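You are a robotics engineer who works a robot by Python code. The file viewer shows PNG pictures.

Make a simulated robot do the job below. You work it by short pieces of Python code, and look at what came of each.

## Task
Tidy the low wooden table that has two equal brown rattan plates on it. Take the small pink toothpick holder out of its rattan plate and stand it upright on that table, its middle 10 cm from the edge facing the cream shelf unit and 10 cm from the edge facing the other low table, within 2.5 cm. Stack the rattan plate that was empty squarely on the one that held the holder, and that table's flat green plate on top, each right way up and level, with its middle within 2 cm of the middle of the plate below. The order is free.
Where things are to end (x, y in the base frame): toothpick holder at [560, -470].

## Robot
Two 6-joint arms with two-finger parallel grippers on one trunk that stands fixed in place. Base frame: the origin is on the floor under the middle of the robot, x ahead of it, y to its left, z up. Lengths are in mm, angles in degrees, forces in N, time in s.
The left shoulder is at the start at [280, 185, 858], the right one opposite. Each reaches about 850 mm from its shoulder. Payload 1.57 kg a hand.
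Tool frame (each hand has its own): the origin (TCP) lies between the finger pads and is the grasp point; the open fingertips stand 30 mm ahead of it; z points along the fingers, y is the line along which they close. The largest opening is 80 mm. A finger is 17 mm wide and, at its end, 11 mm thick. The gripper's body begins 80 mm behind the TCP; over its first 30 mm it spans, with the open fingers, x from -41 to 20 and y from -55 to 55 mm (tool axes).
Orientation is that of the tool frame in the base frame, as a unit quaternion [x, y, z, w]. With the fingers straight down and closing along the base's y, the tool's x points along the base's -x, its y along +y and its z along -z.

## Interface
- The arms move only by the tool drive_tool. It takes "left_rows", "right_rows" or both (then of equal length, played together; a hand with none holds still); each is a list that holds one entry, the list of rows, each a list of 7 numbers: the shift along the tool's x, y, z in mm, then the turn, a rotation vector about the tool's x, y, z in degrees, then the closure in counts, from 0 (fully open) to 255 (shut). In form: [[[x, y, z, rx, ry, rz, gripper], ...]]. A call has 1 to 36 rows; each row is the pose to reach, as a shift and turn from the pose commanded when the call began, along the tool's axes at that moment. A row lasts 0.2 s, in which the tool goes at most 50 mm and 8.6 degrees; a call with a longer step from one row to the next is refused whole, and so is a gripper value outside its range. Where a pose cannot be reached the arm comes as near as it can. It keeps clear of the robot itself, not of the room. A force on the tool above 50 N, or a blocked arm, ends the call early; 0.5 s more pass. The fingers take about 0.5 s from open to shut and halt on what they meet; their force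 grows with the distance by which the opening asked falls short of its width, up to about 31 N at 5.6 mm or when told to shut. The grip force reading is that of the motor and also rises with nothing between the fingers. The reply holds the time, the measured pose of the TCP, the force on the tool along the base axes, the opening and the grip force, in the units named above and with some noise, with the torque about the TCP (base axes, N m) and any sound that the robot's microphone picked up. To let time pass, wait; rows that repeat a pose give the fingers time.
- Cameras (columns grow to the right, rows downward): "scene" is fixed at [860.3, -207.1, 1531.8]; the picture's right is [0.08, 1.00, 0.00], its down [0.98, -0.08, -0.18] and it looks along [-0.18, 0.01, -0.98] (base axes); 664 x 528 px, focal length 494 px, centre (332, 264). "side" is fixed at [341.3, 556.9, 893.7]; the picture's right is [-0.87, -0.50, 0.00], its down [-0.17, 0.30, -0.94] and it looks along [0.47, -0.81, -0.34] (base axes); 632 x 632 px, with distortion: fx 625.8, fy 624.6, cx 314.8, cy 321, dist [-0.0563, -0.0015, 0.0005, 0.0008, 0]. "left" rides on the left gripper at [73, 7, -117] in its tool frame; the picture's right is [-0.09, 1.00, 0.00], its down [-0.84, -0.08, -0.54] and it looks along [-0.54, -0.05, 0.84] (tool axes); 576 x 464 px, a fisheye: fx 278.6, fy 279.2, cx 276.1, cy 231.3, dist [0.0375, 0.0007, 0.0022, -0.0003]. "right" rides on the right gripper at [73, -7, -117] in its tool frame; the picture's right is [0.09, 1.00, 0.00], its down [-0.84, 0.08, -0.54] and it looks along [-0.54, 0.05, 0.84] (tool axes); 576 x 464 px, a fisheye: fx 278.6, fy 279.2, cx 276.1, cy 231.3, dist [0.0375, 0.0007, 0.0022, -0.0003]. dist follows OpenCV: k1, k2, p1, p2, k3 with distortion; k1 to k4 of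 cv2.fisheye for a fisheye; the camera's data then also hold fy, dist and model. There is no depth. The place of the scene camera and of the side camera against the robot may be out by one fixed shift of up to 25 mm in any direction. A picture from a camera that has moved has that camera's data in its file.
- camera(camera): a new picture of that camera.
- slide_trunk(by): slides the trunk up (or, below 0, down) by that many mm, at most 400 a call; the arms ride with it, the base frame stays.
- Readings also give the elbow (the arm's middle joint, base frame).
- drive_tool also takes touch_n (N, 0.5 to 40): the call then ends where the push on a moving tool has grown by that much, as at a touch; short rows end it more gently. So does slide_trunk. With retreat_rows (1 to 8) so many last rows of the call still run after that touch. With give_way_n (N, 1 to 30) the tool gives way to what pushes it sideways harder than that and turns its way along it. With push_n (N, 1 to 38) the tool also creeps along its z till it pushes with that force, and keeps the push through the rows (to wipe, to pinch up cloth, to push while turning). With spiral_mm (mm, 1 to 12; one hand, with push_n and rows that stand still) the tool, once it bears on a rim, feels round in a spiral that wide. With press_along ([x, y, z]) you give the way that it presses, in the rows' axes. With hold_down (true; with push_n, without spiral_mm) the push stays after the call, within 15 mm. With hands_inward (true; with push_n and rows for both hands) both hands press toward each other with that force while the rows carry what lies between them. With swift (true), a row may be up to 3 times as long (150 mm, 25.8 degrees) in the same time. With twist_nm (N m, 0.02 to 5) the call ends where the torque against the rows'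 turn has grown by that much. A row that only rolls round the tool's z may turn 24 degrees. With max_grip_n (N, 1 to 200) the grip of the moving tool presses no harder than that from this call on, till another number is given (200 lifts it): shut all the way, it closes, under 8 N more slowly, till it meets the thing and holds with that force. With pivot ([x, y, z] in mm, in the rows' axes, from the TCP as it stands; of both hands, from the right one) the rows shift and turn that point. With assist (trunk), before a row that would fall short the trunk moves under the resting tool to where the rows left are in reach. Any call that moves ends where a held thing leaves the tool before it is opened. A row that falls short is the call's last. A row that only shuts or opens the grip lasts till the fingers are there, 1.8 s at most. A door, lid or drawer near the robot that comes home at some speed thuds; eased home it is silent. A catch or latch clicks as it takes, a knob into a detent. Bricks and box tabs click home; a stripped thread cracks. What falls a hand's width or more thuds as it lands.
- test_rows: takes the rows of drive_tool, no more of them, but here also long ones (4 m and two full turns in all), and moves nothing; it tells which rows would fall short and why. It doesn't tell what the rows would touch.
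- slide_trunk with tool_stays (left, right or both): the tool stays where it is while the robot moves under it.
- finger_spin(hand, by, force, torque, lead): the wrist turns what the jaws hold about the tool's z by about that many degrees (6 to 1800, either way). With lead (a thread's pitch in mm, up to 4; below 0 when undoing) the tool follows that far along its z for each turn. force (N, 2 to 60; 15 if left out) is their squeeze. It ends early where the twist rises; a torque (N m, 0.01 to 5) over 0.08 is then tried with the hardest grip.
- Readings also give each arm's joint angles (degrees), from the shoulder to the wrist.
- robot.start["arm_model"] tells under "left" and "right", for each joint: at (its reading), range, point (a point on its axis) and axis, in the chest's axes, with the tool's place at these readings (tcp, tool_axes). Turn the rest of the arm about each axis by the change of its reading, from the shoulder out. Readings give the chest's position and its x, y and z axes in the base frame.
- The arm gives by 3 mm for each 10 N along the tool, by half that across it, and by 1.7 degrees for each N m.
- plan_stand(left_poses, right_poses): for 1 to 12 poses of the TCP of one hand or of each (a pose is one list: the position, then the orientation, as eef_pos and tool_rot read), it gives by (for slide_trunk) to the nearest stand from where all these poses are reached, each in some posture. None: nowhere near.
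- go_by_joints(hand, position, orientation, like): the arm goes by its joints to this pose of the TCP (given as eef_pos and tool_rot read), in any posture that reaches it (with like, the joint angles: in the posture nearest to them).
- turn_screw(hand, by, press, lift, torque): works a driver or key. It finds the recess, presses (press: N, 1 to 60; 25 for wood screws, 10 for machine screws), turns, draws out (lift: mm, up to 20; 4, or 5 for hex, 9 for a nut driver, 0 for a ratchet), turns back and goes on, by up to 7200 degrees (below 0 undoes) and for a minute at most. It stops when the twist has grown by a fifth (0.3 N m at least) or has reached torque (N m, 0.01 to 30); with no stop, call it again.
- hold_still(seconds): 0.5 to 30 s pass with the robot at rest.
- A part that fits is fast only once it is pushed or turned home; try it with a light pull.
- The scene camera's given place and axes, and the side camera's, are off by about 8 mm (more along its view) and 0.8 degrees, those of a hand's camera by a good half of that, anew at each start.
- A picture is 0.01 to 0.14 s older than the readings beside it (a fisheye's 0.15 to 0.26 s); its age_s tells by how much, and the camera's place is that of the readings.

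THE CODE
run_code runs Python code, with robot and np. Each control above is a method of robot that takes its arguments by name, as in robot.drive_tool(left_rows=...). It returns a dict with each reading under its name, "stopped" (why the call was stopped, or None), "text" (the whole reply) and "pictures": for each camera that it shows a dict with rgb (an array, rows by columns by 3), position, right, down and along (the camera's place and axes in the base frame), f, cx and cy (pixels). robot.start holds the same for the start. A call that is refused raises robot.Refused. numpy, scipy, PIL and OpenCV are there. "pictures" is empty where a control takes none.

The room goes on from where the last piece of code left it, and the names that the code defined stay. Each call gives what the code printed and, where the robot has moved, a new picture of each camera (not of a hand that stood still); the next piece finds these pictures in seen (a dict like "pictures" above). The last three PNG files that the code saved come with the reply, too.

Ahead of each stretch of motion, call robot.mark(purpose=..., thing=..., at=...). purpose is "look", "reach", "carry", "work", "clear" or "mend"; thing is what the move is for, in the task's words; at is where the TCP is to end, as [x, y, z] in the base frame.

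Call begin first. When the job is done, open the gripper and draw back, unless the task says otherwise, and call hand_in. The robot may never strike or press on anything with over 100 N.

Request:
begin()

```text
The code runs in /workdir/runs/start0.
t: 0.0
left_eef_pos: [536.6, 83.0, 741.4]
left_tool_rot: [-0.001, 1.0, 0.001, 0.0]
left_force: [-0.1, 0.5, 0.1]
left_moment: [0.0, 0.01, 0.01]
left_finger_gap: 80.0
left_grip_force: 0.1
left_joint angles: [-21.5, 6.9, 0.0, 136.5, 0.0, 36.5, 21.5]
left_elbow: [350.3, 159.0, 1178.9]
right_eef_pos: [481.9, -374.1, 752.8]
right_tool_rot: [0.0, 1.0, 0.0, 0.001]
right_force: [0.1, -0.7, 0.1]
right_moment: [0.02, 0.02, 0.01]
right_finger_gap: 80.2
right_grip_force: 0.1
right_joint angles: [43.1, 4.8, 0.0, 135.7, 0.0, 39.5, -43.1]
right_elbow: [324.2, -228.7, 1181.9]
trunk travel left (down, up): [-453.0, 537.0]
chest position: [280.2, -0.2, 858.7]
chest axes: [[1.0, 0.0, -0.0001], [0.0, 1.0, 0.0], [0.0001, 0.0, 1.0]]
at 0 s; pictures: scene, right, left, side
```

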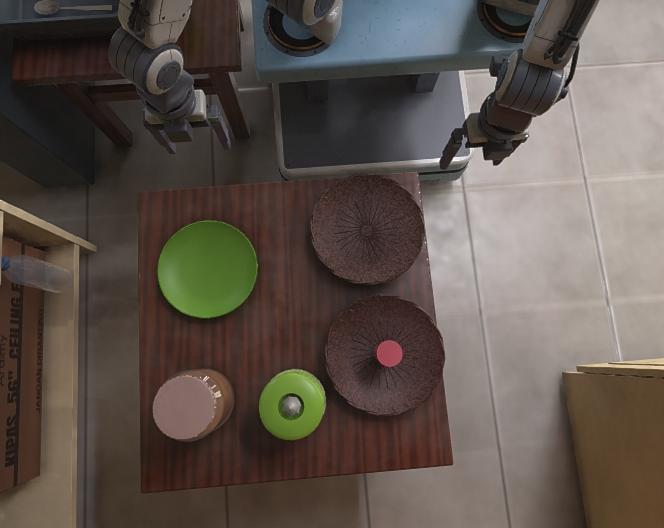

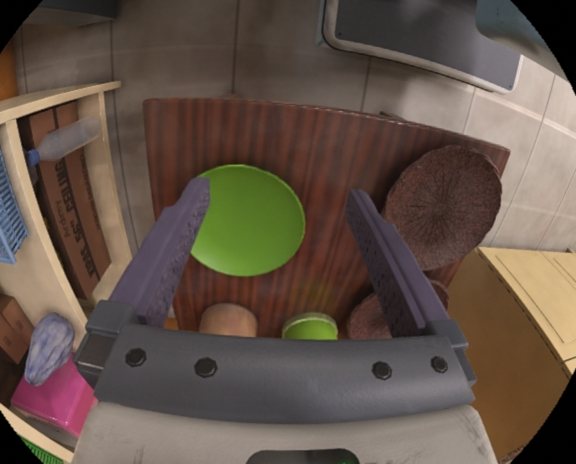

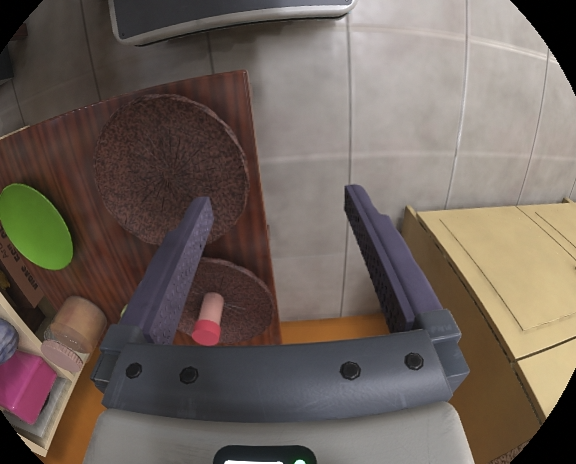

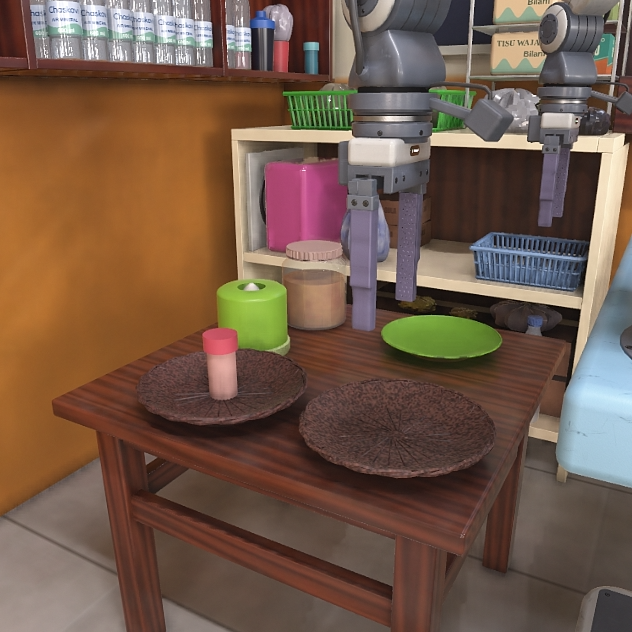

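```python
import numpy as np, cv2
from PIL import Image
S=robot.start
print(S.keys())
for k,p in S['pictures'].items():
    print(k,{a:(b if a!='rgb' else b.shape) for a,b in p.items()})
print(S['arm_model'])
def save(img,name,box=None,s=2):
    if box: img=img[box[1]:box[3],box[0]:box[2]]
    Image.fromarray(cv2.resize(np.ascontiguousarray(img),None,fx=s,fy=s,interpolation=cv2.INTER_CUBIC)).save(name)
P0=S['pictures']
save(P0['scene']['rgb'],'a.png',(120,160,480,510),3)
save(P0['side']['rgb'],'b.png',(30,220,600,570),2)
```

```text
dict_keys(['stopped', 'text', 't', 'left_eef_pos', 'left_tool_rot', 'left_force', 'left_moment', 'left_finger_gap', 'left_grip_force', 'left_joint angles', 'left_elbow', 'right_eef_pos', 'right_tool_rot', 'right_force', 'right_moment', 'right_finger_gap', 'right_grip_force', 'right_joint angles', 'right_elbow', 'trunk travel left (down, up)', 'chest position', 'chest axes', 'pictures', 'arm_model'])
scene {'position': array([ 860.3, -207.1, 1531.8]), 'right': array([0.0811, 0.9967, 0.    ]), 'down': array([ 0.9802, -0.0797, -0.181 ]), 'along': array([-0.1805,  0.0147, -0.9835]), 'f': 493.7, 'cx': 332.0, 'cy': 264.0, 'age_s': 0.059, 'rgb': (528, 664, 3)}
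right {'position': array([ 407.7, -380.6,  872.7]), 'right': array([-9.220e-02,  9.957e-01,  4.000e-04]), 'down': array([0.8366, 0.0772, 0.5424]), 'along': array([ 0.54  ,  0.0504, -0.8401]), 'f': 278.6, 'cx': 276.1, 'cy': 231.3, 'fy': 279.2, 'dist': array([ 0.0375,  0.0007,  0.0022, -0.0003]), 'model': 'fisheye', 'age_s': 0.222, 'rgb': (464, 576, 3)}
left {'position': array([465. ,  89.1, 858.2]), 'right': array([9.330e-02, 9.956e-01, 6.000e-04]), 'down': array([ 0.8366, -0.0787,  0.5423]), 'along': array([ 0.5399, -0.0501, -0.8403]), 'f': 278.6, 'cx': 276.1, 'cy': 231.3, 'fy': 279.2, 'dist': array([ 0.0375,  0.0007,  0.0022, -0.0003]), 'model': 'fisheye', 'age_s': 0.231, 'rgb': (464, 576, 3)}
side {'position': array([341.3, 556.9, 893.7]), 'right': array([-0.866, -0.5  ,  0.   ]), 'down': array([-0.1708,  0.2958, -0.9399]), 'along': array([ 0.4699, -0.8139, -0.3415]), 'f': 625.8, 'cx': 314.8, 'cy': 321.0, 'fy': 624.6, 'dist': array([-0.0563, -0.0015,  0.0005,  0.0008,  0.    ]), 'model': 'radial', 'age_s': 0.041, 'rgb': (632, 632, 3)}
{'left': {'at': [-21.47, 6.95, 0.0, 136.54, -0.02, 36.52, 21.48], 'range': [[-112.0, 112.0], [-18.0, 155.0], [0.0, 0.0], [2.0, 147.0], [-164.0, 164.0], [-115.0, 115.0], [-172.0, 172.0]], 'point': [[-0.1, 185.0, -99.9], [-0.1, 185.0, 0.1], [11.0, 180.7, 98.0], [69.7, 157.6, 322.0], [147.9, 126.8, 268.2], [257.6, 83.7, 108.9], [257.6, 83.7, 38.9]], 'axis': [[-0.0001, 0.0, 1.0], [0.366, 0.9306, 0.0], [0.0, 0.0, 0.0], [0.366, 0.9306, 0.0], [-0.5538, 0.2178, 0.8036], [0.3663, 0.9305, 0.0002], [0.0, -0.0002, 1.0]], 'slides': [False, False, False, False, False, False, False], 'tcp': [257.6, 83.7, -116.1], 'tool_axes': [[-1.0, 0.0001, 0.0], [0.0001, 1.0, 0.0002], [0.0, 0.0002, -1.0]]}, 'right': {'at': [43.1, 4.8, 0.0, 135.7, -0.01, 39.49, -43.09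], 'range': [[-112.0, 112.0], [-18.0, 155.0], [0.0, 0.0], [2.0, 147.0], [-164.0, 164.0], [-115.0, 115.0], [-172.0, 172.0]], 'point': [[-0.1, -185.0, -99.9], [-0.1, -185.0, 0.1], [6.0, -190.6, 98.4], [45.8, -227.9, 324.6], [109.1, -287.2, 275.2], [201.2, -373.3, 122.3], [201.2, -373.3, 52.3]], 'axis': [[0.0001, 0.0, -1.0], [0.6833, 0.7302, 0.0], [0.0, 0.0, 0.0], [0.6833, 0.7302, 0.0], [0.4644, -0.4346, -0.7716], [0.6832, 0.7302, -0.0001], [0.0001, -0.0001, -1.0]], 'slides': [False, False, False, False, False, False, False], 'tcp': [201.2, -373.3, -102.7], 'tool_axes': [[-1.0, 0.0, -0.0001], [0.0, 1.0, -0.0001], [0.0001, -0.0001, -1.0]]}}
at 0 s; pictures: a.png, b.png
```

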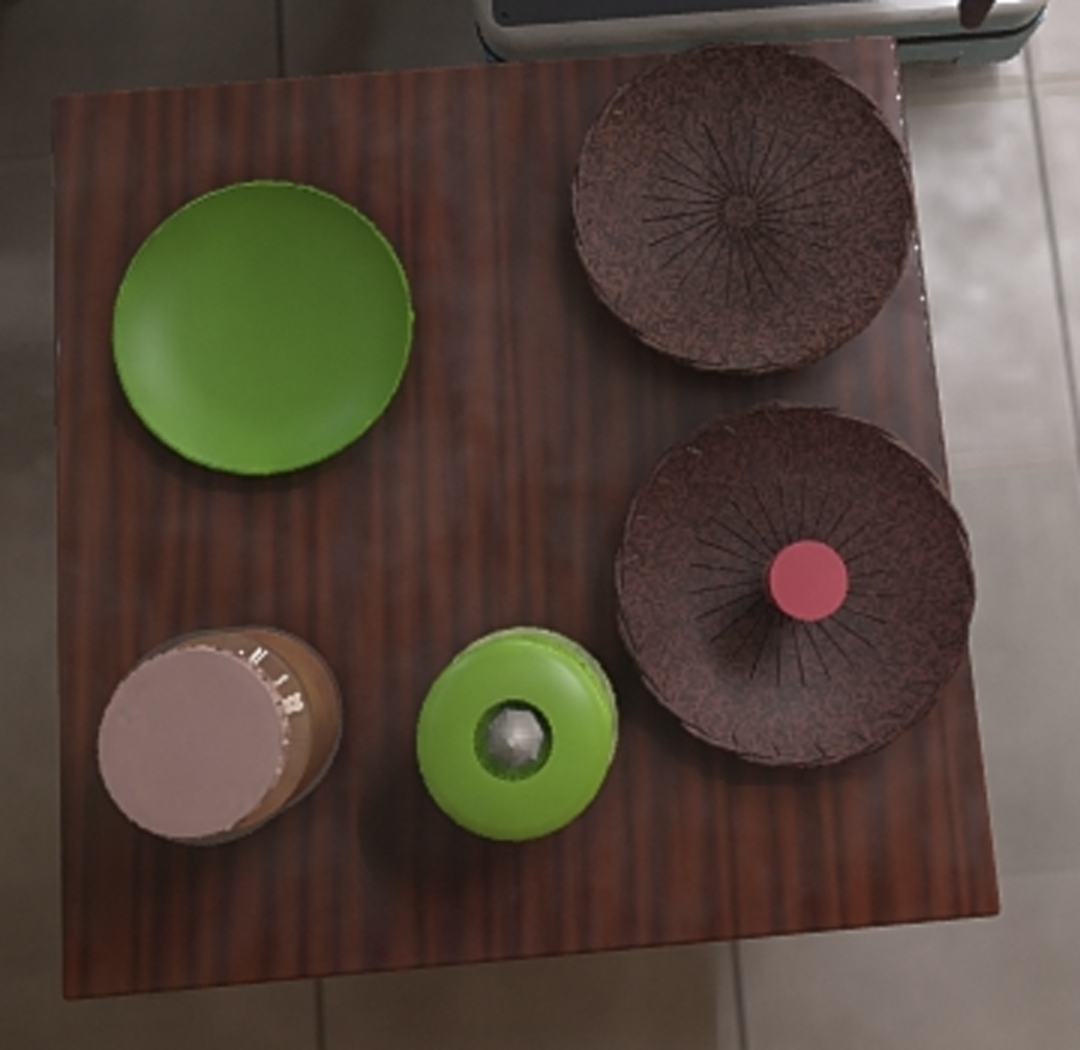

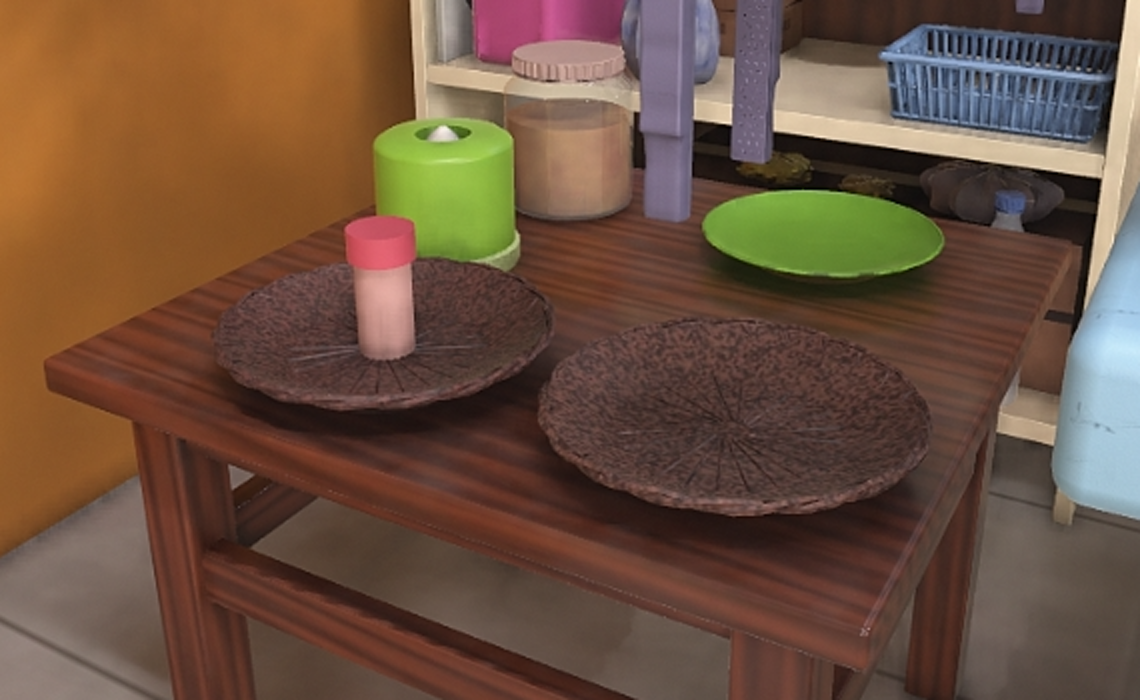

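```python
from scipy.spatial.transform import Rotation as Rot
from scipy.optimize import least_squares
def camR(p): return np.array([p['right'],p['down'],p['along']],float)
def camK(p): return np.array([[p['f'],0,p['cx']],[0,p.get('fy',p['f']),p['cy']],[0,0,1.]])
def ray(p,uv):
    uv=np.array(uv,float).reshape(-1,1,2); K=camK(p)
    if p.get('model')=='fisheye': n=cv2.fisheye.undistortPoints(uv,K,np.array(p['dist'],float))
    else: n=cv2.undistortPoints(uv,K,np.array(p.get('dist',np.zeros(5)),float))
    n=n.reshape(-1,2); d=np.c_[n,np.ones(len(n))]@camR(p)
    return d/np.linalg.norm(d,axis=1,keepdims=True)
def proj(p,X):
    X=np.array(X,float).reshape(-1,3); c=(X-p['position'])@camR(p).T; K=camK(p)
    if p.get('model')=='fisheye':
        r=np.hypot(c[:,0],c[:,1])+1e-12; th=np.arctan2(r,c[:,2]); k=p['dist']
        td=th*(1+k[0]*th**2+k[1]*th**4+k[2]*th**6+k[3]*th**8)
        return np.c_[K[0,0]*td*c[:,0]/r+K[0,2],K[1,1]*td*c[:,1]/r+K[1,2]]
    uv,_=cv2.projectPoints(c,np.zeros(3),np.zeros(3),K,np.array(p.get('dist',np.zeros(5)),float))
    return uv.reshape(-1,2)
def onz(p,uv,z):
    d=ray(p,uv); t=(z-p['position'][2])/d[:,2]; return p['position']+d*t[:,None]
def tri(obs):
    A=np.zeros((3,3));b=np.zeros(3)
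    for p,uv in obs:
        d=ray(p,uv)[0];M=np.eye(3)-np.outer(d,d);A+=M;b+=M@p['position']
    X=np.linalg.solve(A,b)
    return X.round(1),[round(float(np.linalg.norm(np.cross(X-p['position'],ray(p,uv)[0]))),1) for p,uv in obs]
save(P0['left']['rgb'],'a.png',(0,50,320,380),3)
save(P0['right']['rgb'],'b.png',(120,80,540,360),3)
sc,sd,cl,cr=P0['scene'],P0['side'],P0['left'],P0['right']
def u(x,y,ox,oy,s): return ((x+.5)/s-.5+ox,(y+.5)/s-.5+oy)
a=lambda x,y:u(x,y,120,160,3); b=lambda x,y:u(x,y,30,220,2)
print('near left',tri([(sc,a(893,37)),(sd,b(866,634))]),tri([(sc,a(893,37)),(sd,b(866,634)),(cl,(246,70))]))
print('near right',tri([(sc,a(53,98)),(sd,b(1078,243))]),tri([(sc,a(53,98)),(sd,b(1078,243)),(cr,(144,99))]))
print('far left',tri([(sc,a(1000,913)),(sd,b(45,360))]))
print('holder top',tri([(sc,a(809,581)),(sd,b(380,228))]))
```

```text
near left (array([470.2,  21. , 463.2]), [2.8, 2.8]) (array([466.3,  33.5, 465. ]), [13.6, 6.8, 16.8])
near right (array([ 466.7, -615.7,  462.5]), [2.6, 2.6]) (array([ 463.3, -596.9,  463.6]), [18.4, 5.7, 21.9])
far left (array([1103. ,   25.8,  460.4]), [4.1, 4.1])
holder top (array([869.3, -95.2, 573.1]), [3.9, 3.9])
at 0 s; pictures: a.png, b.png
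```

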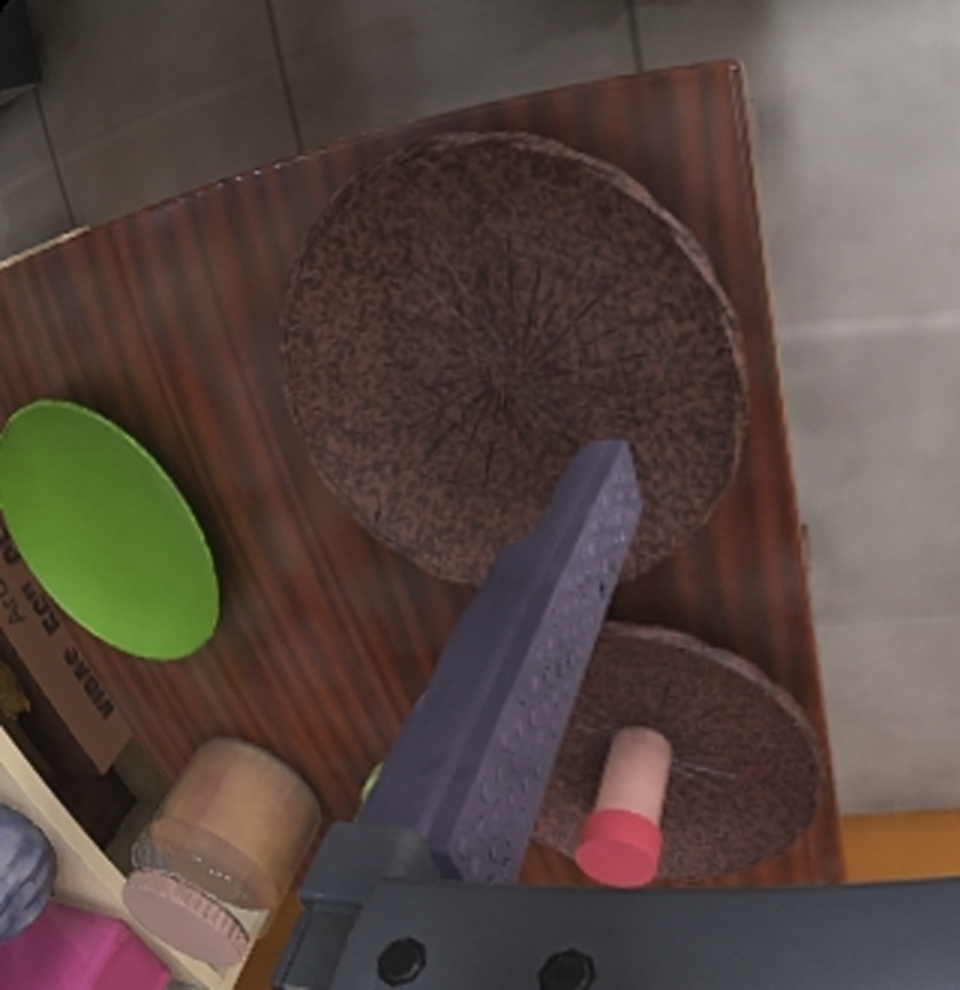

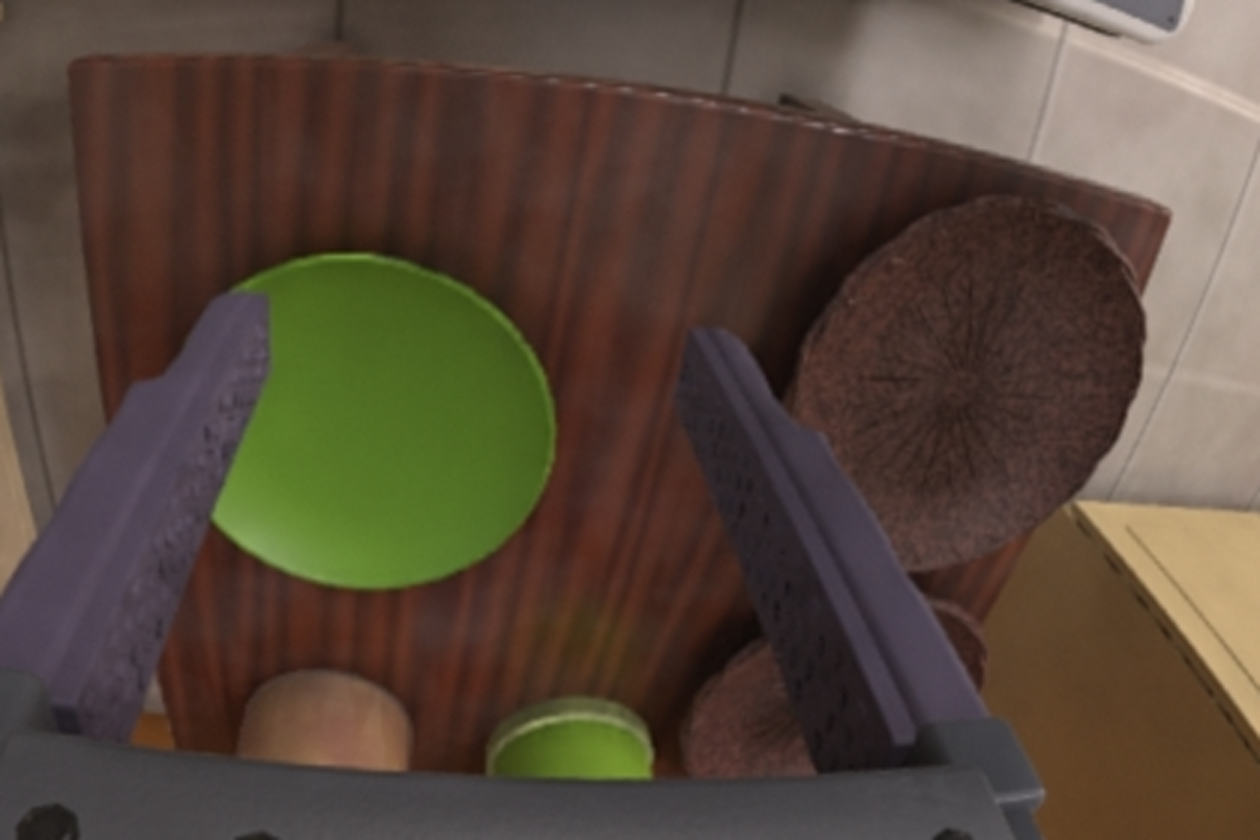

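```python
def tool(R,h): return np.array(R[h+'_eef_pos'],float),Rot.from_quat(R[h+'_tool_rot']).as_matrix()
def overlay(p,pts,name,box,s,col=(255,255,0),r=2):
    img=cv2.resize(np.ascontiguousarray(p['rgb'][box[1]:box[3],box[0]:box[2]]),None,fx=s,fy=s,interpolation=cv2.INTER_CUBIC)
    if len(pts):
        for q in proj(p,pts):
            if np.all(np.abs(q)<5000): cv2.circle(img,(int(round((q[0]-box[0]+.5)*s-.5)),int(round((q[1]-box[1]+.5)*s-.5))),r,col,-1)
    Image.fromarray(img).save(name)
pts=[]
for h in ('left','right'):
    t,Rm=tool(S,h)
    for sy in (-1,1):
        for x in (-8.5,8.5):
            for y in (40,51): pts.append(t+Rm@[x,sy*y,30])
overlay(sd,pts,'a.png',(330,150,600,350),4)
overlay(sc,pts,'b.png',(120,70,560,200),3)
overlay(cl,pts[:8],'c.png',(150,150,420,280),4)
l=lambda x,y:u(x,y,0,50,3); r=lambda x,y:u(x,y,120,80,3)
print(tri([(cl,l(738,62)),(cr,r(1171,211))]))
print(tri([(cl,l(505,385)),(cr,r(962,385))]),tri([(sc,a(740,213)),(sd,b(735,435))]))
```

```text
(array([457.4,  50.1, 469.8]), [4.6, 4.6])
(array([586.2, -80.1, 492.1]), [6.5, 6.5]) (array([ 600.5, -109.1,  477.3]), [2.1, 2.1])
at 0 s; pictures: a.png, b.png, c.png
```

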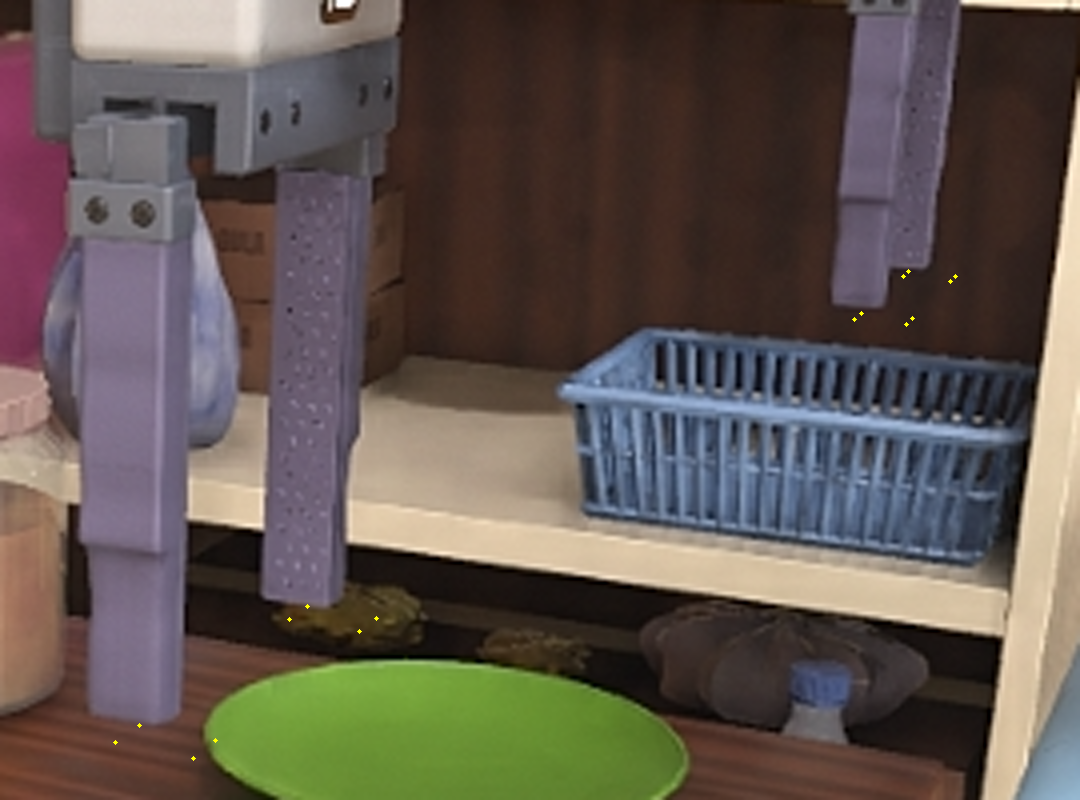

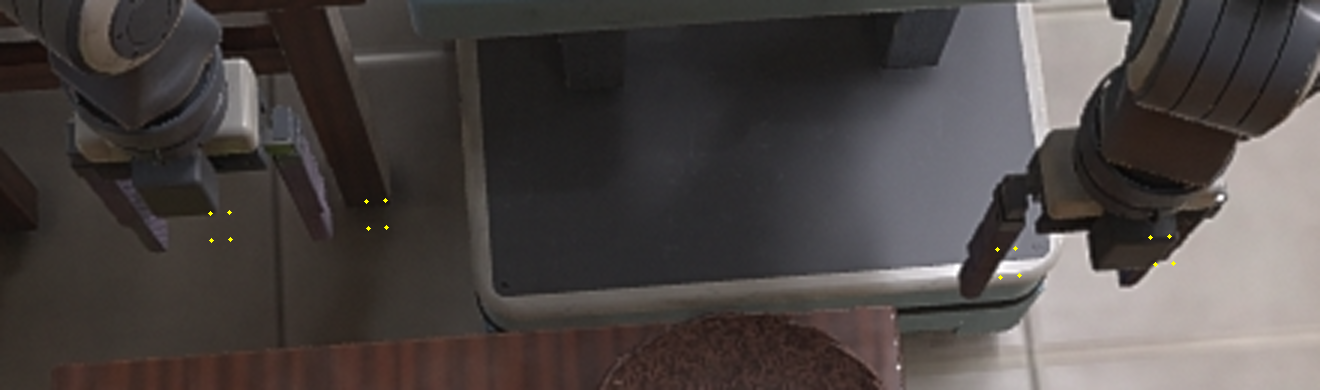

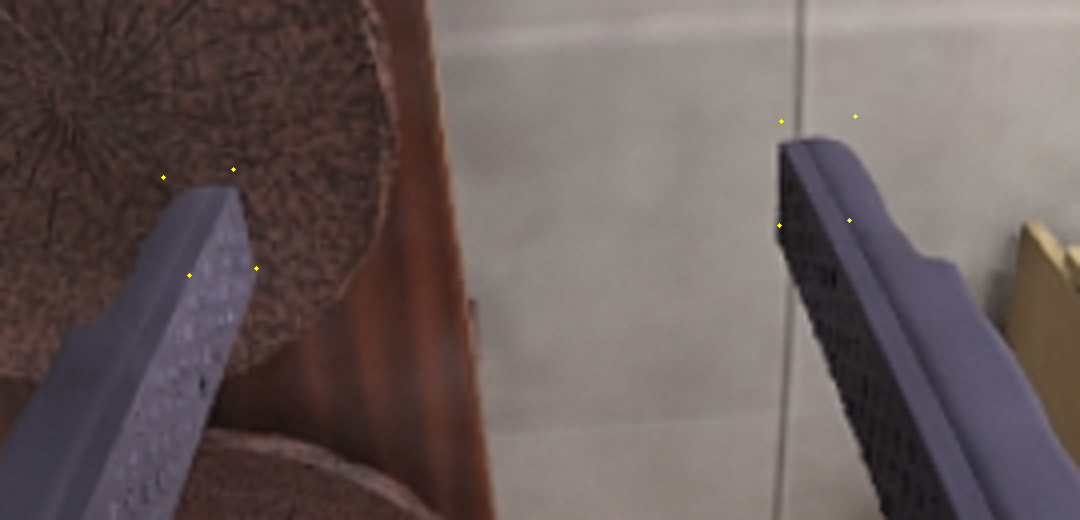

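```python
cams0={'sc':sc,'sd':sd,'cl':cl,'cr':cr}
def adj(p,v):
    q=dict(p); Rm=Rot.from_rotvec(np.radians(v[3:6])).as_matrix()
    q['position']=p['position']+v[:3]
    for k in ('right','down','along'): q[k]=Rm@p[k]
    return q
s4=lambda x,y:u(x,y,330,150,4); c3=lambda x,y:u(x,y,120,70,3); l4=lambda x,y:u(x,y,150,150,4)
tl,Rl=tool(S,'left'); tr,Rr=tool(S,'right')
FL=lambda x,y:tl+Rl@[x,y,29]; FR=lambda x,y:tr+Rr@[x,y,29]
known=[('sd',FL(-8.5,50),s4(90,712)),('sd',FL(8.5,50),s4(165,724)),('sd',FL(-8.5,-40),s4(262,598)),('sd',FL(8.5,-40),s4(331,607)),
('sd',FR(-8.5,50),s4(833,303)),('sd',FR(8.5,50),s4(882,308)),('sd',FR(8.5,-40),s4(927,268)),
('sc',FR(-8.5,-40),c3(167,250)),('sc',FR(-8.5,40),c3(313,240)),('sc',FR(-8.5,50),c3(332,238)),('sc',FL(-8.5,-50),c3(960,295)),('sc',FL(-8.5,-40),c3(980,296)),('sc',FL(-8.5,40),c3(1120,286)),
('cl',FL(8.5,-40),l4(236,187)),('cl',FL(-8.5,-40),l4(254,272)),('cl',FL(8.5,40),l4(780,143)),('cl',FL(-8.5,40),l4(779,238)),
('cr',FR(8.5,-40),r(268,295)),('cr',FR(-8.5,-40),r(271,365)),('cr',FR(8.5,40),r(690,328)),('cr',FR(-8.5,40),r(675,392))]
free={'NL':[('sc',a(893,37)),('sd',b(866,634)),('cl',l(738,62)),('cr',r(1171,211))],
'NR':[('sc',a(53,98)),('sd',b(1078,243)),('cr',r(69,60))],
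'FL':[('sc',a(1000,913)),('sd',b(45,360))],
'FR':[('sc',a(64,999))],
'c1':[('sc',a(740,213)),('sd',b(735,435)),('cl',l(505,385)),('cr',r(962,385))],
'ht':[('sc',a(809,581)),('sd',b(380,228)),('cl',l(617,860))]}
X0={'NL':[460,50,470],'NR':[460,-570,470],'FL':[1090,50,470],'FR':[1090,-570,470],'c1':[590,-80,480],'ht':[860,-70,580]}
names=list(free); cn=list(cams0)
def unpack(x):
    C={k:adj(cams0[k],x[6*i:6*i+6]+(np.r_[x[24:27],0,0,0] if i<2 else 0)) for i,k in enumerate(cn)}
    X={n:x[27+3*i:30+3*i] for i,n in enumerate(names)}
    return C,X
def res(x):
    C,X=unpack(x); e=[]
    for i in range(4):
        sp,sr=(6,0.5) if i<2 else (3,0.35)
        e+=list(x[6*i:6*i+3]/sp)+list(x[6*i+3:6*i+6]/sr)
    e+=list(x[24:27]/14)
    for c,P,uv in known: e+=list((proj(C[c],P)[0]-uv)/1.2)
    for n in names:
        for c,uv in free[n]: e+=list((proj(C[c],X[n])[0]-uv)/0.8)
    z=[X[k][2] for k in ('NL','NR','FL','FR')]; e+=list((z-np.mean(z))/0.3)
    return np.array(e)
x0=np.r_[np.zeros(27),np.concatenate([X0[n] for n in names])]
o=least_squares(res,x0); C,X=unpack(o.x)
np.set_printoptions(suppress=True,precision=2,linewidth=160)
print(o.cost,o.x[:24].reshape(4,6),o.x[24:27]); print(X); print(o.fun[27:])
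```

```text
39.951547770453686 [[-1.55  5.48 -8.23  0.98  0.24 -0.  ]
 [-0.36 -3.81  6.26 -0.09 -0.43  0.07]
 [-2.82  0.82  1.1  -0.28 -0.09  0.1 ]
 [ 5.03 -2.08 -2.74  0.32 -0.19 -0.35]] [-10.43   9.07 -10.7 ]
{'NL': array([460.58,  47.29, 475.2 ]), 'NR': array([ 459.49, -569.75,  475.12]), 'FL': array([1077.21,   48.72,  475.17]), 'FR': array([1077.72, -568.52,  475.16]), 'c1': array([588.96, -82.22, 489.9 ]), 'ht': array([849.77, -70.02, 580.81])}
[-0.01 -0.42  0.14  0.05  0.36 -0.77  0.22 -0.39  0.18  0.31  0.59  0.3   0.69  0.12  0.85  0.6  -0.11  0.64 -0.46  0.86  0.79  0.18  0.02 -0.45 -0.65 -0.5
  0.01 -0.88  1.03  1.88 -0.08 -1.12 -0.46  0.49  1.14 -1.44  0.88  1.21 -0.79 -1.51 -1.42  1.82  0.2   0.08 -0.09  1.15 -1.52  0.84  1.37 -0.01  0.46 -0.97
 -0.75 -0.54 -0.36 -0.08  0.22  0.23  0.25  0.16  0.    0.   -0.95 -0.2  -1.61 -1.69  0.99 -3.17 -0.84  0.5  -0.05 -0.28  0.63  1.41 -0.04  2.11  0.12 -0.15
  0.03  0.  ]
at 0 s; pictures: none, as the robot has not moved
```

```python
adjv={'scene':o.x[0:6]+np.r_[o.x[24:27],0,0,0],'side':o.x[6:12]+np.r_[o.x[24:27],0,0,0]}
th=np.radians(np.arange(0,360,0.25))
def circ(c,r_,n=None,t=th):
    if n is None: e1,e2=np.array([1,0,0.]),np.array([0,1.,0])
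    else:
        n=np.array(n)/np.linalg.norm(n); e1=np.cross([0,1,0],n); e1/=np.linalg.norm(e1); e2=np.cross(n,e1)
    return np.array(c)+r_*(np.cos(t)[:,None]*e1+np.sin(t)[:,None]*e2)
def fitc(obs,x0,tilt=False,rfix=None):
    def f(x):
        e=[]
        for p,uv in obs:
            q=proj(p,circ(x[:3],x[3],[x[4],x[5],1] if tilt else None)); uv=np.array(uv)
            d=np.linalg.norm(uv[:,None]-q[None],axis=2); i=d.argmin(1)
            tg=q[(i+1)%len(q)]-q[i-1]; tg/=np.linalg.norm(tg,axis=1,keepdims=True); dv=uv-q[i]
            e+=list(tg[:,0]*dv[:,1]-tg[:,1]*dv[:,0])
        if rfix: e.append((x[3]-rfix)*5)
        return np.array(e)
    o=least_squares(f,np.r_[x0,[0,0]] if tilt and len(x0)==4 else x0,loss='soft_l1'); return o.x,np.sqrt(np.mean(o.fun**2))
A=lambda L,f:[f(*p) for p in L]
g_obs=[(C['sc'],A([(265,180),(113,335),(255,474),(413,320),(160,222),(372,222),(152,429),(370,428)],a)),
(C['sd'],A([(702,228),(945,240),(820,190),(830,276),(750,198),(900,205),(750,263),(905,268)],b)),
(C['cr'],A([(350,253),(556,430),(375,589),(490,302),(500,545),(270,562),(270,272)],r)),
(C['cl'],A([(50,400),(219,605),(165,659),(160,475),(50,590)],l))]
r1_obs=[(C['sc'],A([(745,44),(571,205),(745,375),(916,210),(620,92),(865,93),(622,326),(866,326)],a)),
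(C['sd'],A([(538,412),(932,425),(720,318),(750,514),(600,343),(850,345),(600,482),(880,490)],b)),
(C['cl'],A([(480,132),(282,345),(748,400),(660,203),(350,183),(350,512),(700,527)],l)),
(C['cr'],A([(1010,196),(1146,340),(920,571),(850,275),(1080,490),(1110,240)],r))]
r2_obs=[(C['sc'],A([(790,404),(615,585),(800,767),(974,590),(668,457),(920,456),(668,712),(922,715)],a)),
(C['sd'],A([(213,340),(554,320),(370,409),(330,262),(270,283),(500,272),(270,392),(480,388)],b)),
(C['cl'],A([(620,622),(822,775),(750,664),(760,862)],l))]
for nm,ob,x0 in (('g',g_obs,[650,-430,500,105]),('r1',r1_obs,[590,-80,510,120]),('r2',r2_obs,[850,-70,510,120])):
    print(nm,fitc(ob,x0),fitc(ob[:2],x0),fitc(ob,x0,True))
G=fitc(g_obs,[650,-430,500,105])[0];R1=fitc(r1_obs,[590,-80,510,120])[0];R2=fitc(r2_obs,[850,-70,510,120])[0]
t36=np.radians(np.arange(0,360,10))
pts=np.vstack([circ(x[:3],x[3],t=t36) for x in (G,R1,R2)])
overlay(C['sd'],pts,'a.png',(120,300,520,500),3,r=1)
overlay(C['sc'],pts,'b.png',(120,160,480,510),3,r=1)
print('tissue top',tri([(C['sc'],a(513,738)),(C['sd'],b(443,133))]),'jar top',tri([(C['sc'],a(191,742)),(C['sd'],b(568,53))]))
print('holder base',onz(C['sd'],b(387,349),487), onz(C['sc'],[a(769,581),a(849,581)],580))
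save(sd['rgb'],'c.png',(370,300,520,380),7)
```

```text
g (array([ 647.28, -417.5 ,  502.53,  102.5 ]), np.float64(0.7569863916414513)) (array([ 647.54, -417.19,  503.23,  102.92]), np.float64(0.6882427335842957)) (array([ 647.33, -417.6 ,  502.68,  102.88,    0.02,    0.  ]), np.float64(0.6579454064761583))
r1 (array([589.24, -80.52, 510.43, 120.13]), np.float64(0.6451592680222488)) (array([589.36, -80.09, 511.  , 120.2 ]), np.float64(0.5783761278595863)) (array([589.24, -80.51, 510.44, 120.13,   0.  ,   0.  ]), np.float64(0.6447623512632372))
r2 (array([849.57, -69.88, 509.42, 120.  ]), np.float64(1.0694941849648603)) (array([850.01, -69.67, 510.23, 119.86]), np.float64(0.911202651676273)) (array([849.42, -69.99, 510.1 , 119.42,  -0.03,   0.01]), np.float64(0.6974361941937521))
tissue top (array([ 929. , -257.4,  591.1]), [1.3, 1.3]) jar top (array([ 913.1, -439.7,  625.1]), [1.4, 1.4])
holder base [[853.94 -73.59 487.  ]] [[848.08 -94.65 580.  ]
 [852.12 -45.03 580.  ]]
at 0 s; pictures: a.png, b.png, c.png
```

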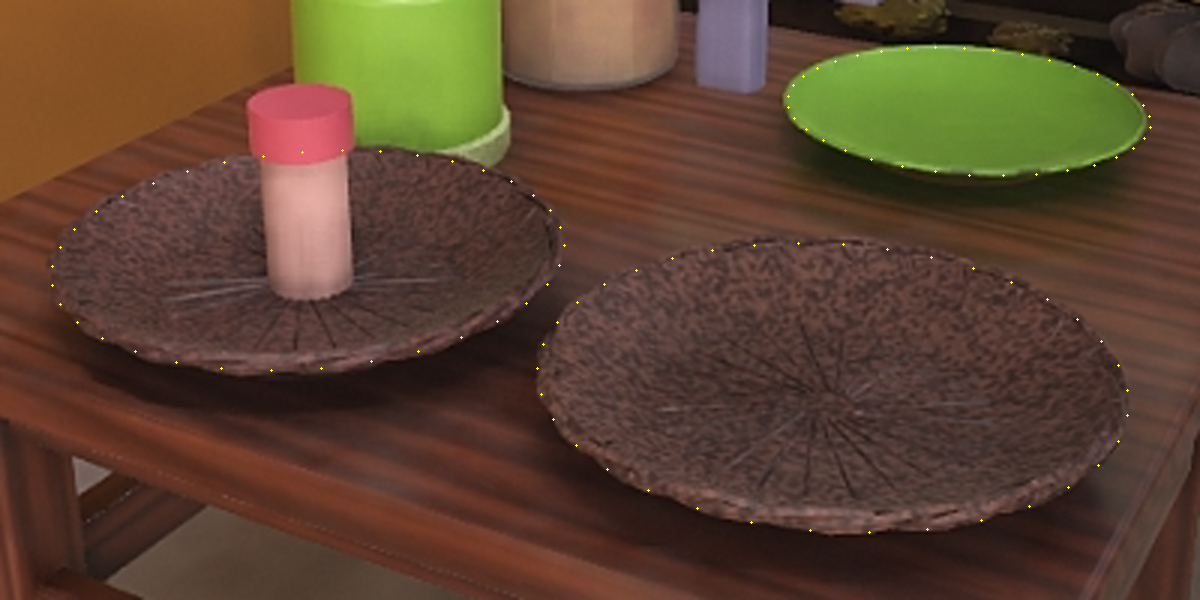

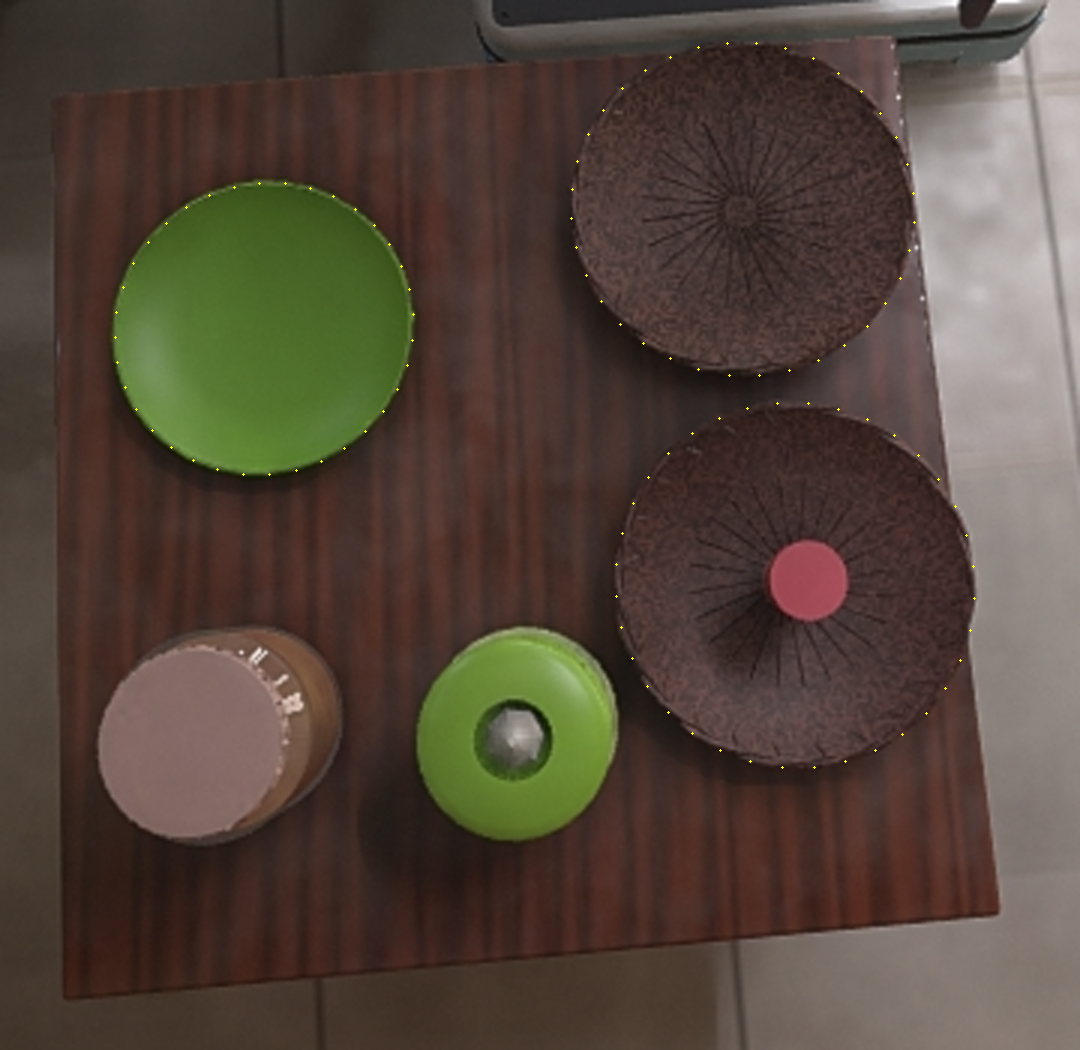

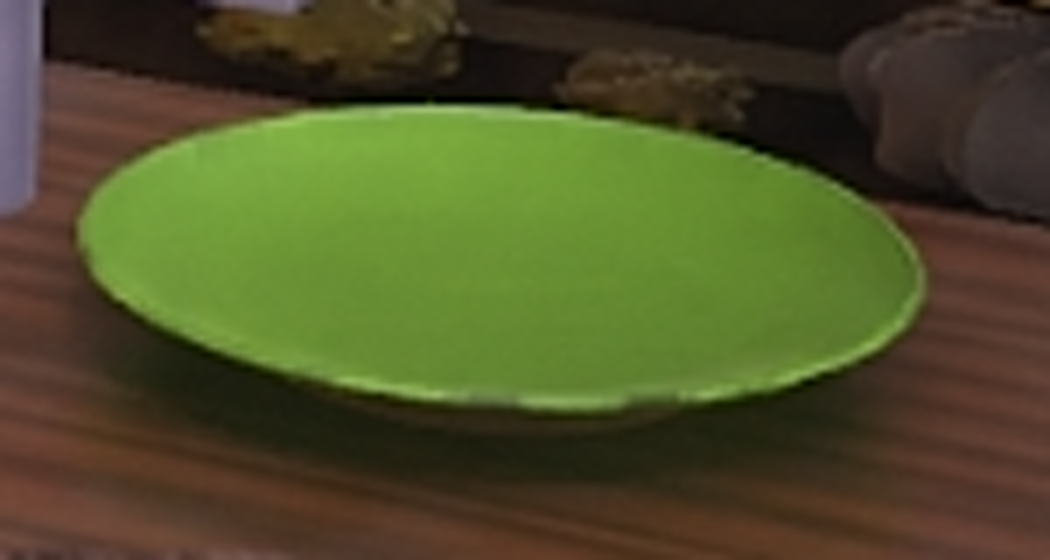

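```python
from scipy.ndimage import map_coordinates, gaussian_filter
def samp(p,X):
    g=cv2.cvtColor(np.ascontiguousarray(p['rgb']),cv2.COLOR_RGB2GRAY).astype(float)
    q=proj(p,X.reshape(-1,3)); return map_coordinates(g,[q[:,1],q[:,0]],order=3).reshape(X.shape[:-1])
def ncc(a_,b_):
    a_=a_-a_.mean();b_=b_-b_.mean();return (a_*b_).sum()/np.sqrt((a_*a_).sum()*(b_*b_).sum()+1e-9)
def ortho(p,c,prof,st=1.0,Rr=125):
    g=np.arange(-Rr,Rr+.01,st); XX,YY=np.meshgrid(g,g,indexing='ij'); rr=np.hypot(XX,YY)
    X=np.stack([c[0]+XX,c[1]+YY,prof(rr)],-1); I=samp(p,X)
    return gaussian_filter(I,0.8)-gaussian_filter(I,4),X
prof=lambda rr:489+24*(rr/120)**2.5
def match(pa,pb,c,prof,w=11,s=7,thr=0.4):
    Ia,X=ortho(pa,c,prof,Rr=140);Ib,_=ortho(pb,c,prof,Rr=140); out=[]
    for i in range(25,256,8):
        for j in range(25,256,8):
            if np.hypot(i-140,j-140)>106: continue
            m=cv2.matchTemplate(Ib[i-w-s:i+w+s+1,j-w-s:j+w+s+1].astype('f4'),Ia[i-w:i+w+1,j-w:j+w+1].astype('f4'),cv2.TM_CCOEFF_NORMED)
            k=np.unravel_index(m.argmax(),m.shape)
            if m.max()<thr or min(k)==0 or max(k)==2*s: continue
            sub=lambda a0,a1,a2:0.5*(a0-a2)/(a0-2*a1+a2)
            di=k[0]-s+sub(*m[k[0]-1:k[0]+2,k[1]]);dj=k[1]-s+sub(*m[k[0],k[1]-1:k[1]+2])
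            Xb=X[i,j]+[di,dj,0];Xb[2]=prof(np.hypot(Xb[0]-c[0],Xb[1]-c[1]))
            P,e=tri([(pa,proj(pa,X[i,j])[0]),(pb,proj(pb,Xb)[0])])
            out.append([np.hypot(P[0]-c[0],P[1]-c[1]),P[2],m.max(),e[0],P[0],P[1]])
    return np.array(out)
for pa,pb in (('cl','sd'),('cl','cr'),('cl','sc'),('sc','sd')):
    M=match(C[pa],C[pb],R1,prof)
    print(pa,pb,len(M),[(r0,round(float(np.median(M[(M[:,0]>=r0)&(M[:,0]<r0+10),1])),1)) for r0 in range(0,110,10) if ((M[:,0]>=r0)&(M[:,0]<r0+10)).sum()>2] if len(M) else None)
```

```text
cl sd 441 [(0, 492.7), (10, 492.8), (20, 492.7), (30, 492.6), (40, 493.0), (50, 493.0), (60, 493.4), (70, 495.9), (80, 500.8), (90, 505.3), (100, 508.2)]
cl cr 424 [(0, 489.1), (10, 489.2), (20, 489.1), (30, 489.0), (40, 488.9), (50, 489.0), (60, 489.4), (70, 492.3), (80, 496.2), (90, 501.0), (100, 504.4)]
cl sc 471 [(0, 490.0), (10, 490.4), (20, 490.2), (30, 489.9), (40, 489.9), (50, 490.0), (60, 490.2), (70, 493.0), (80, 497.1), (90, 501.6), (100, 505.4)]
sc sd 366 [(0, 492.1), (10, 492.2), (20, 492.2), (30, 492.1), (40, 492.2), (50, 492.1), (60, 492.8), (70, 494.8), (80, 499.9), (90, 504.1), (100, 507.1)]
at 0 s; pictures: none, as the robot has not moved
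```

```python
from scipy.spatial.transform import Slerp
from scipy.interpolate import PchipInterpolator
DOWN=np.array([[-1,0,0],[0,1,0],[0,0,-1.]])
def rimR(az,p):
    az,p=np.radians(az),np.radians(p); h=np.array([np.cos(az),np.sin(az),0]); up=np.array([0,0,1.])
    z=h*np.cos(p)-up*np.sin(p); y=-h*np.sin(p)-up*np.cos(p)
    return np.c_[np.cross(y,z),y,z]
def hv(az): return np.array([np.cos(np.radians(az)),np.sin(np.radians(az)),0])
cnt=lambda gap:float(np.clip(255*(1-gap/80),0,255))
cmd={h:[tool(S,h)[0],DOWN.copy(),0.] for h in ('left','right')}
last=S
def path(h,wps,v=40,w=7.0,nmin=2):
    P=np.array([cmd[h][0]]+[x[0] for x in wps],float); Rs=Rot.from_matrix([cmd[h][1]]+[x[1] for x in wps]); Gs=[cmd[h][2]]+[x[2] for x in wps]
    d=[max(np.linalg.norm(P[i+1]-P[i])/v,np.degrees((Rs[i].inv()*Rs[i+1]).magnitude())/w,0.05) for i in range(len(P)-1)]
    s=np.r_[0,np.cumsum(d)]; fp=PchipInterpolator(s,P); fr=Slerp(s,Rs)
    n=max(nmin,int(np.ceil(s[-1])))
    while True:
        wt=np.ones(n)
        if n>=4: wt[0]=wt[-1]=0.35; wt[1]=wt[-2]=0.75
        t=np.clip(np.r_[0,np.cumsum(wt)]/wt.sum()*s[-1],0,s[-1]); pp=fp(t); rr=fr(t)
        if np.linalg.norm(np.diff(pp,axis=0),axis=1).max()<=min(v*1.15,49) and np.degrees((rr[:-1].inv()*rr[1:]).magnitude()).max()<=min(w*1.1,8.2): break
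        n+=1
    return [(pp[i],rr[i].as_matrix(),float(np.interp(t[i],s,Gs))) for i in range(1,n+1)]
def rows(h,poses):
    p0,R0,_=cmd[h]
    return [[[*map(float,R0.T@(np.array(p)-p0)),*map(float,np.degrees(Rot.from_matrix(R0.T@R_).as_rotvec())),int(round(g))] for p,R_,g in poses]]
def show(R_,h):
    print('stopped',R_['stopped'],'t',R_['t'],{k:R_[h+'_'+k] for k in ('eef_pos','tool_rot','force','moment','finger_gap','grip_force','joint angles')},R_['chest position'])
def drive(h,poses,**kw):
    global last
    R_=robot.drive_tool(**{h+'_rows':rows(h,poses)},**kw); last=R_
    if R_['stopped']: 
        cmd[h]=[*tool(R_,h),poses[-1][2]]; print(R_['text'])
    else: cmd[h]=[np.array(poses[-1][0],float),poses[-1][1],poses[-1][2]]
    show(R_,h); p,Rm=tool(R_,h)
    print(' err',p-poses[-1][0],np.degrees(Rot.from_matrix(Rm@poses[-1][1].T).as_rotvec()))
    return R_
pq=lambda p,R_:[*map(float,p),*map(float,Rot.from_matrix(R_).as_quat())]
AZ=-70
Lp=[pq(np.r_[R1[:2],515]-128*hv(AZ),rimR(AZ,23)),pq(np.r_[R1[:2],540]-185*hv(AZ),rimR(AZ,23)),pq(np.r_[R2[:2],530]-128*hv(AZ),rimR(AZ,23)),pq(np.r_[R2[:2],560]-190*hv(AZ),rimR(AZ,23)),pq(np.r_[G[:2],507]-110*hv(AZ),rimR(AZ,26))]
Rp=[pq([850,-70,573],DOWN),pq([850,-70,680],DOWN),pq([560,-470,557],DOWN),pq([560,-470,730],DOWN)]
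print(robot.plan_stand(left_poses=Lp)['text']); print(robot.plan_stand(right_poses=Rp)['text'])
ps=path('right',[([780,-125,715],DOWN,0),([850,-70,645],DOWN,0)])
print(len(ps),robot.test_rows(right_rows=rows('right',ps))['text'])
print(robot.test_rows(left_rows=rows('left',[(np.array(x[:3]),Rot.from_quat(x[3:]).as_matrix(),0) for x in [Lp[1],Lp[0],Lp[2],Lp[3],Lp[4]]]))['text'])
```

```text
by: 0.0
by: 0.0
14 every row is in reach
left hand would fall short: row 1, 2 (row 1: joint 3 at its end (1 is at the shoulder); short by 151.0 mm and 51.0 degrees; another posture of the arm reaches the last pose; with assist the robot looks for a place from which the rows are in reach)
at 0 s; pictures: scene, side
```

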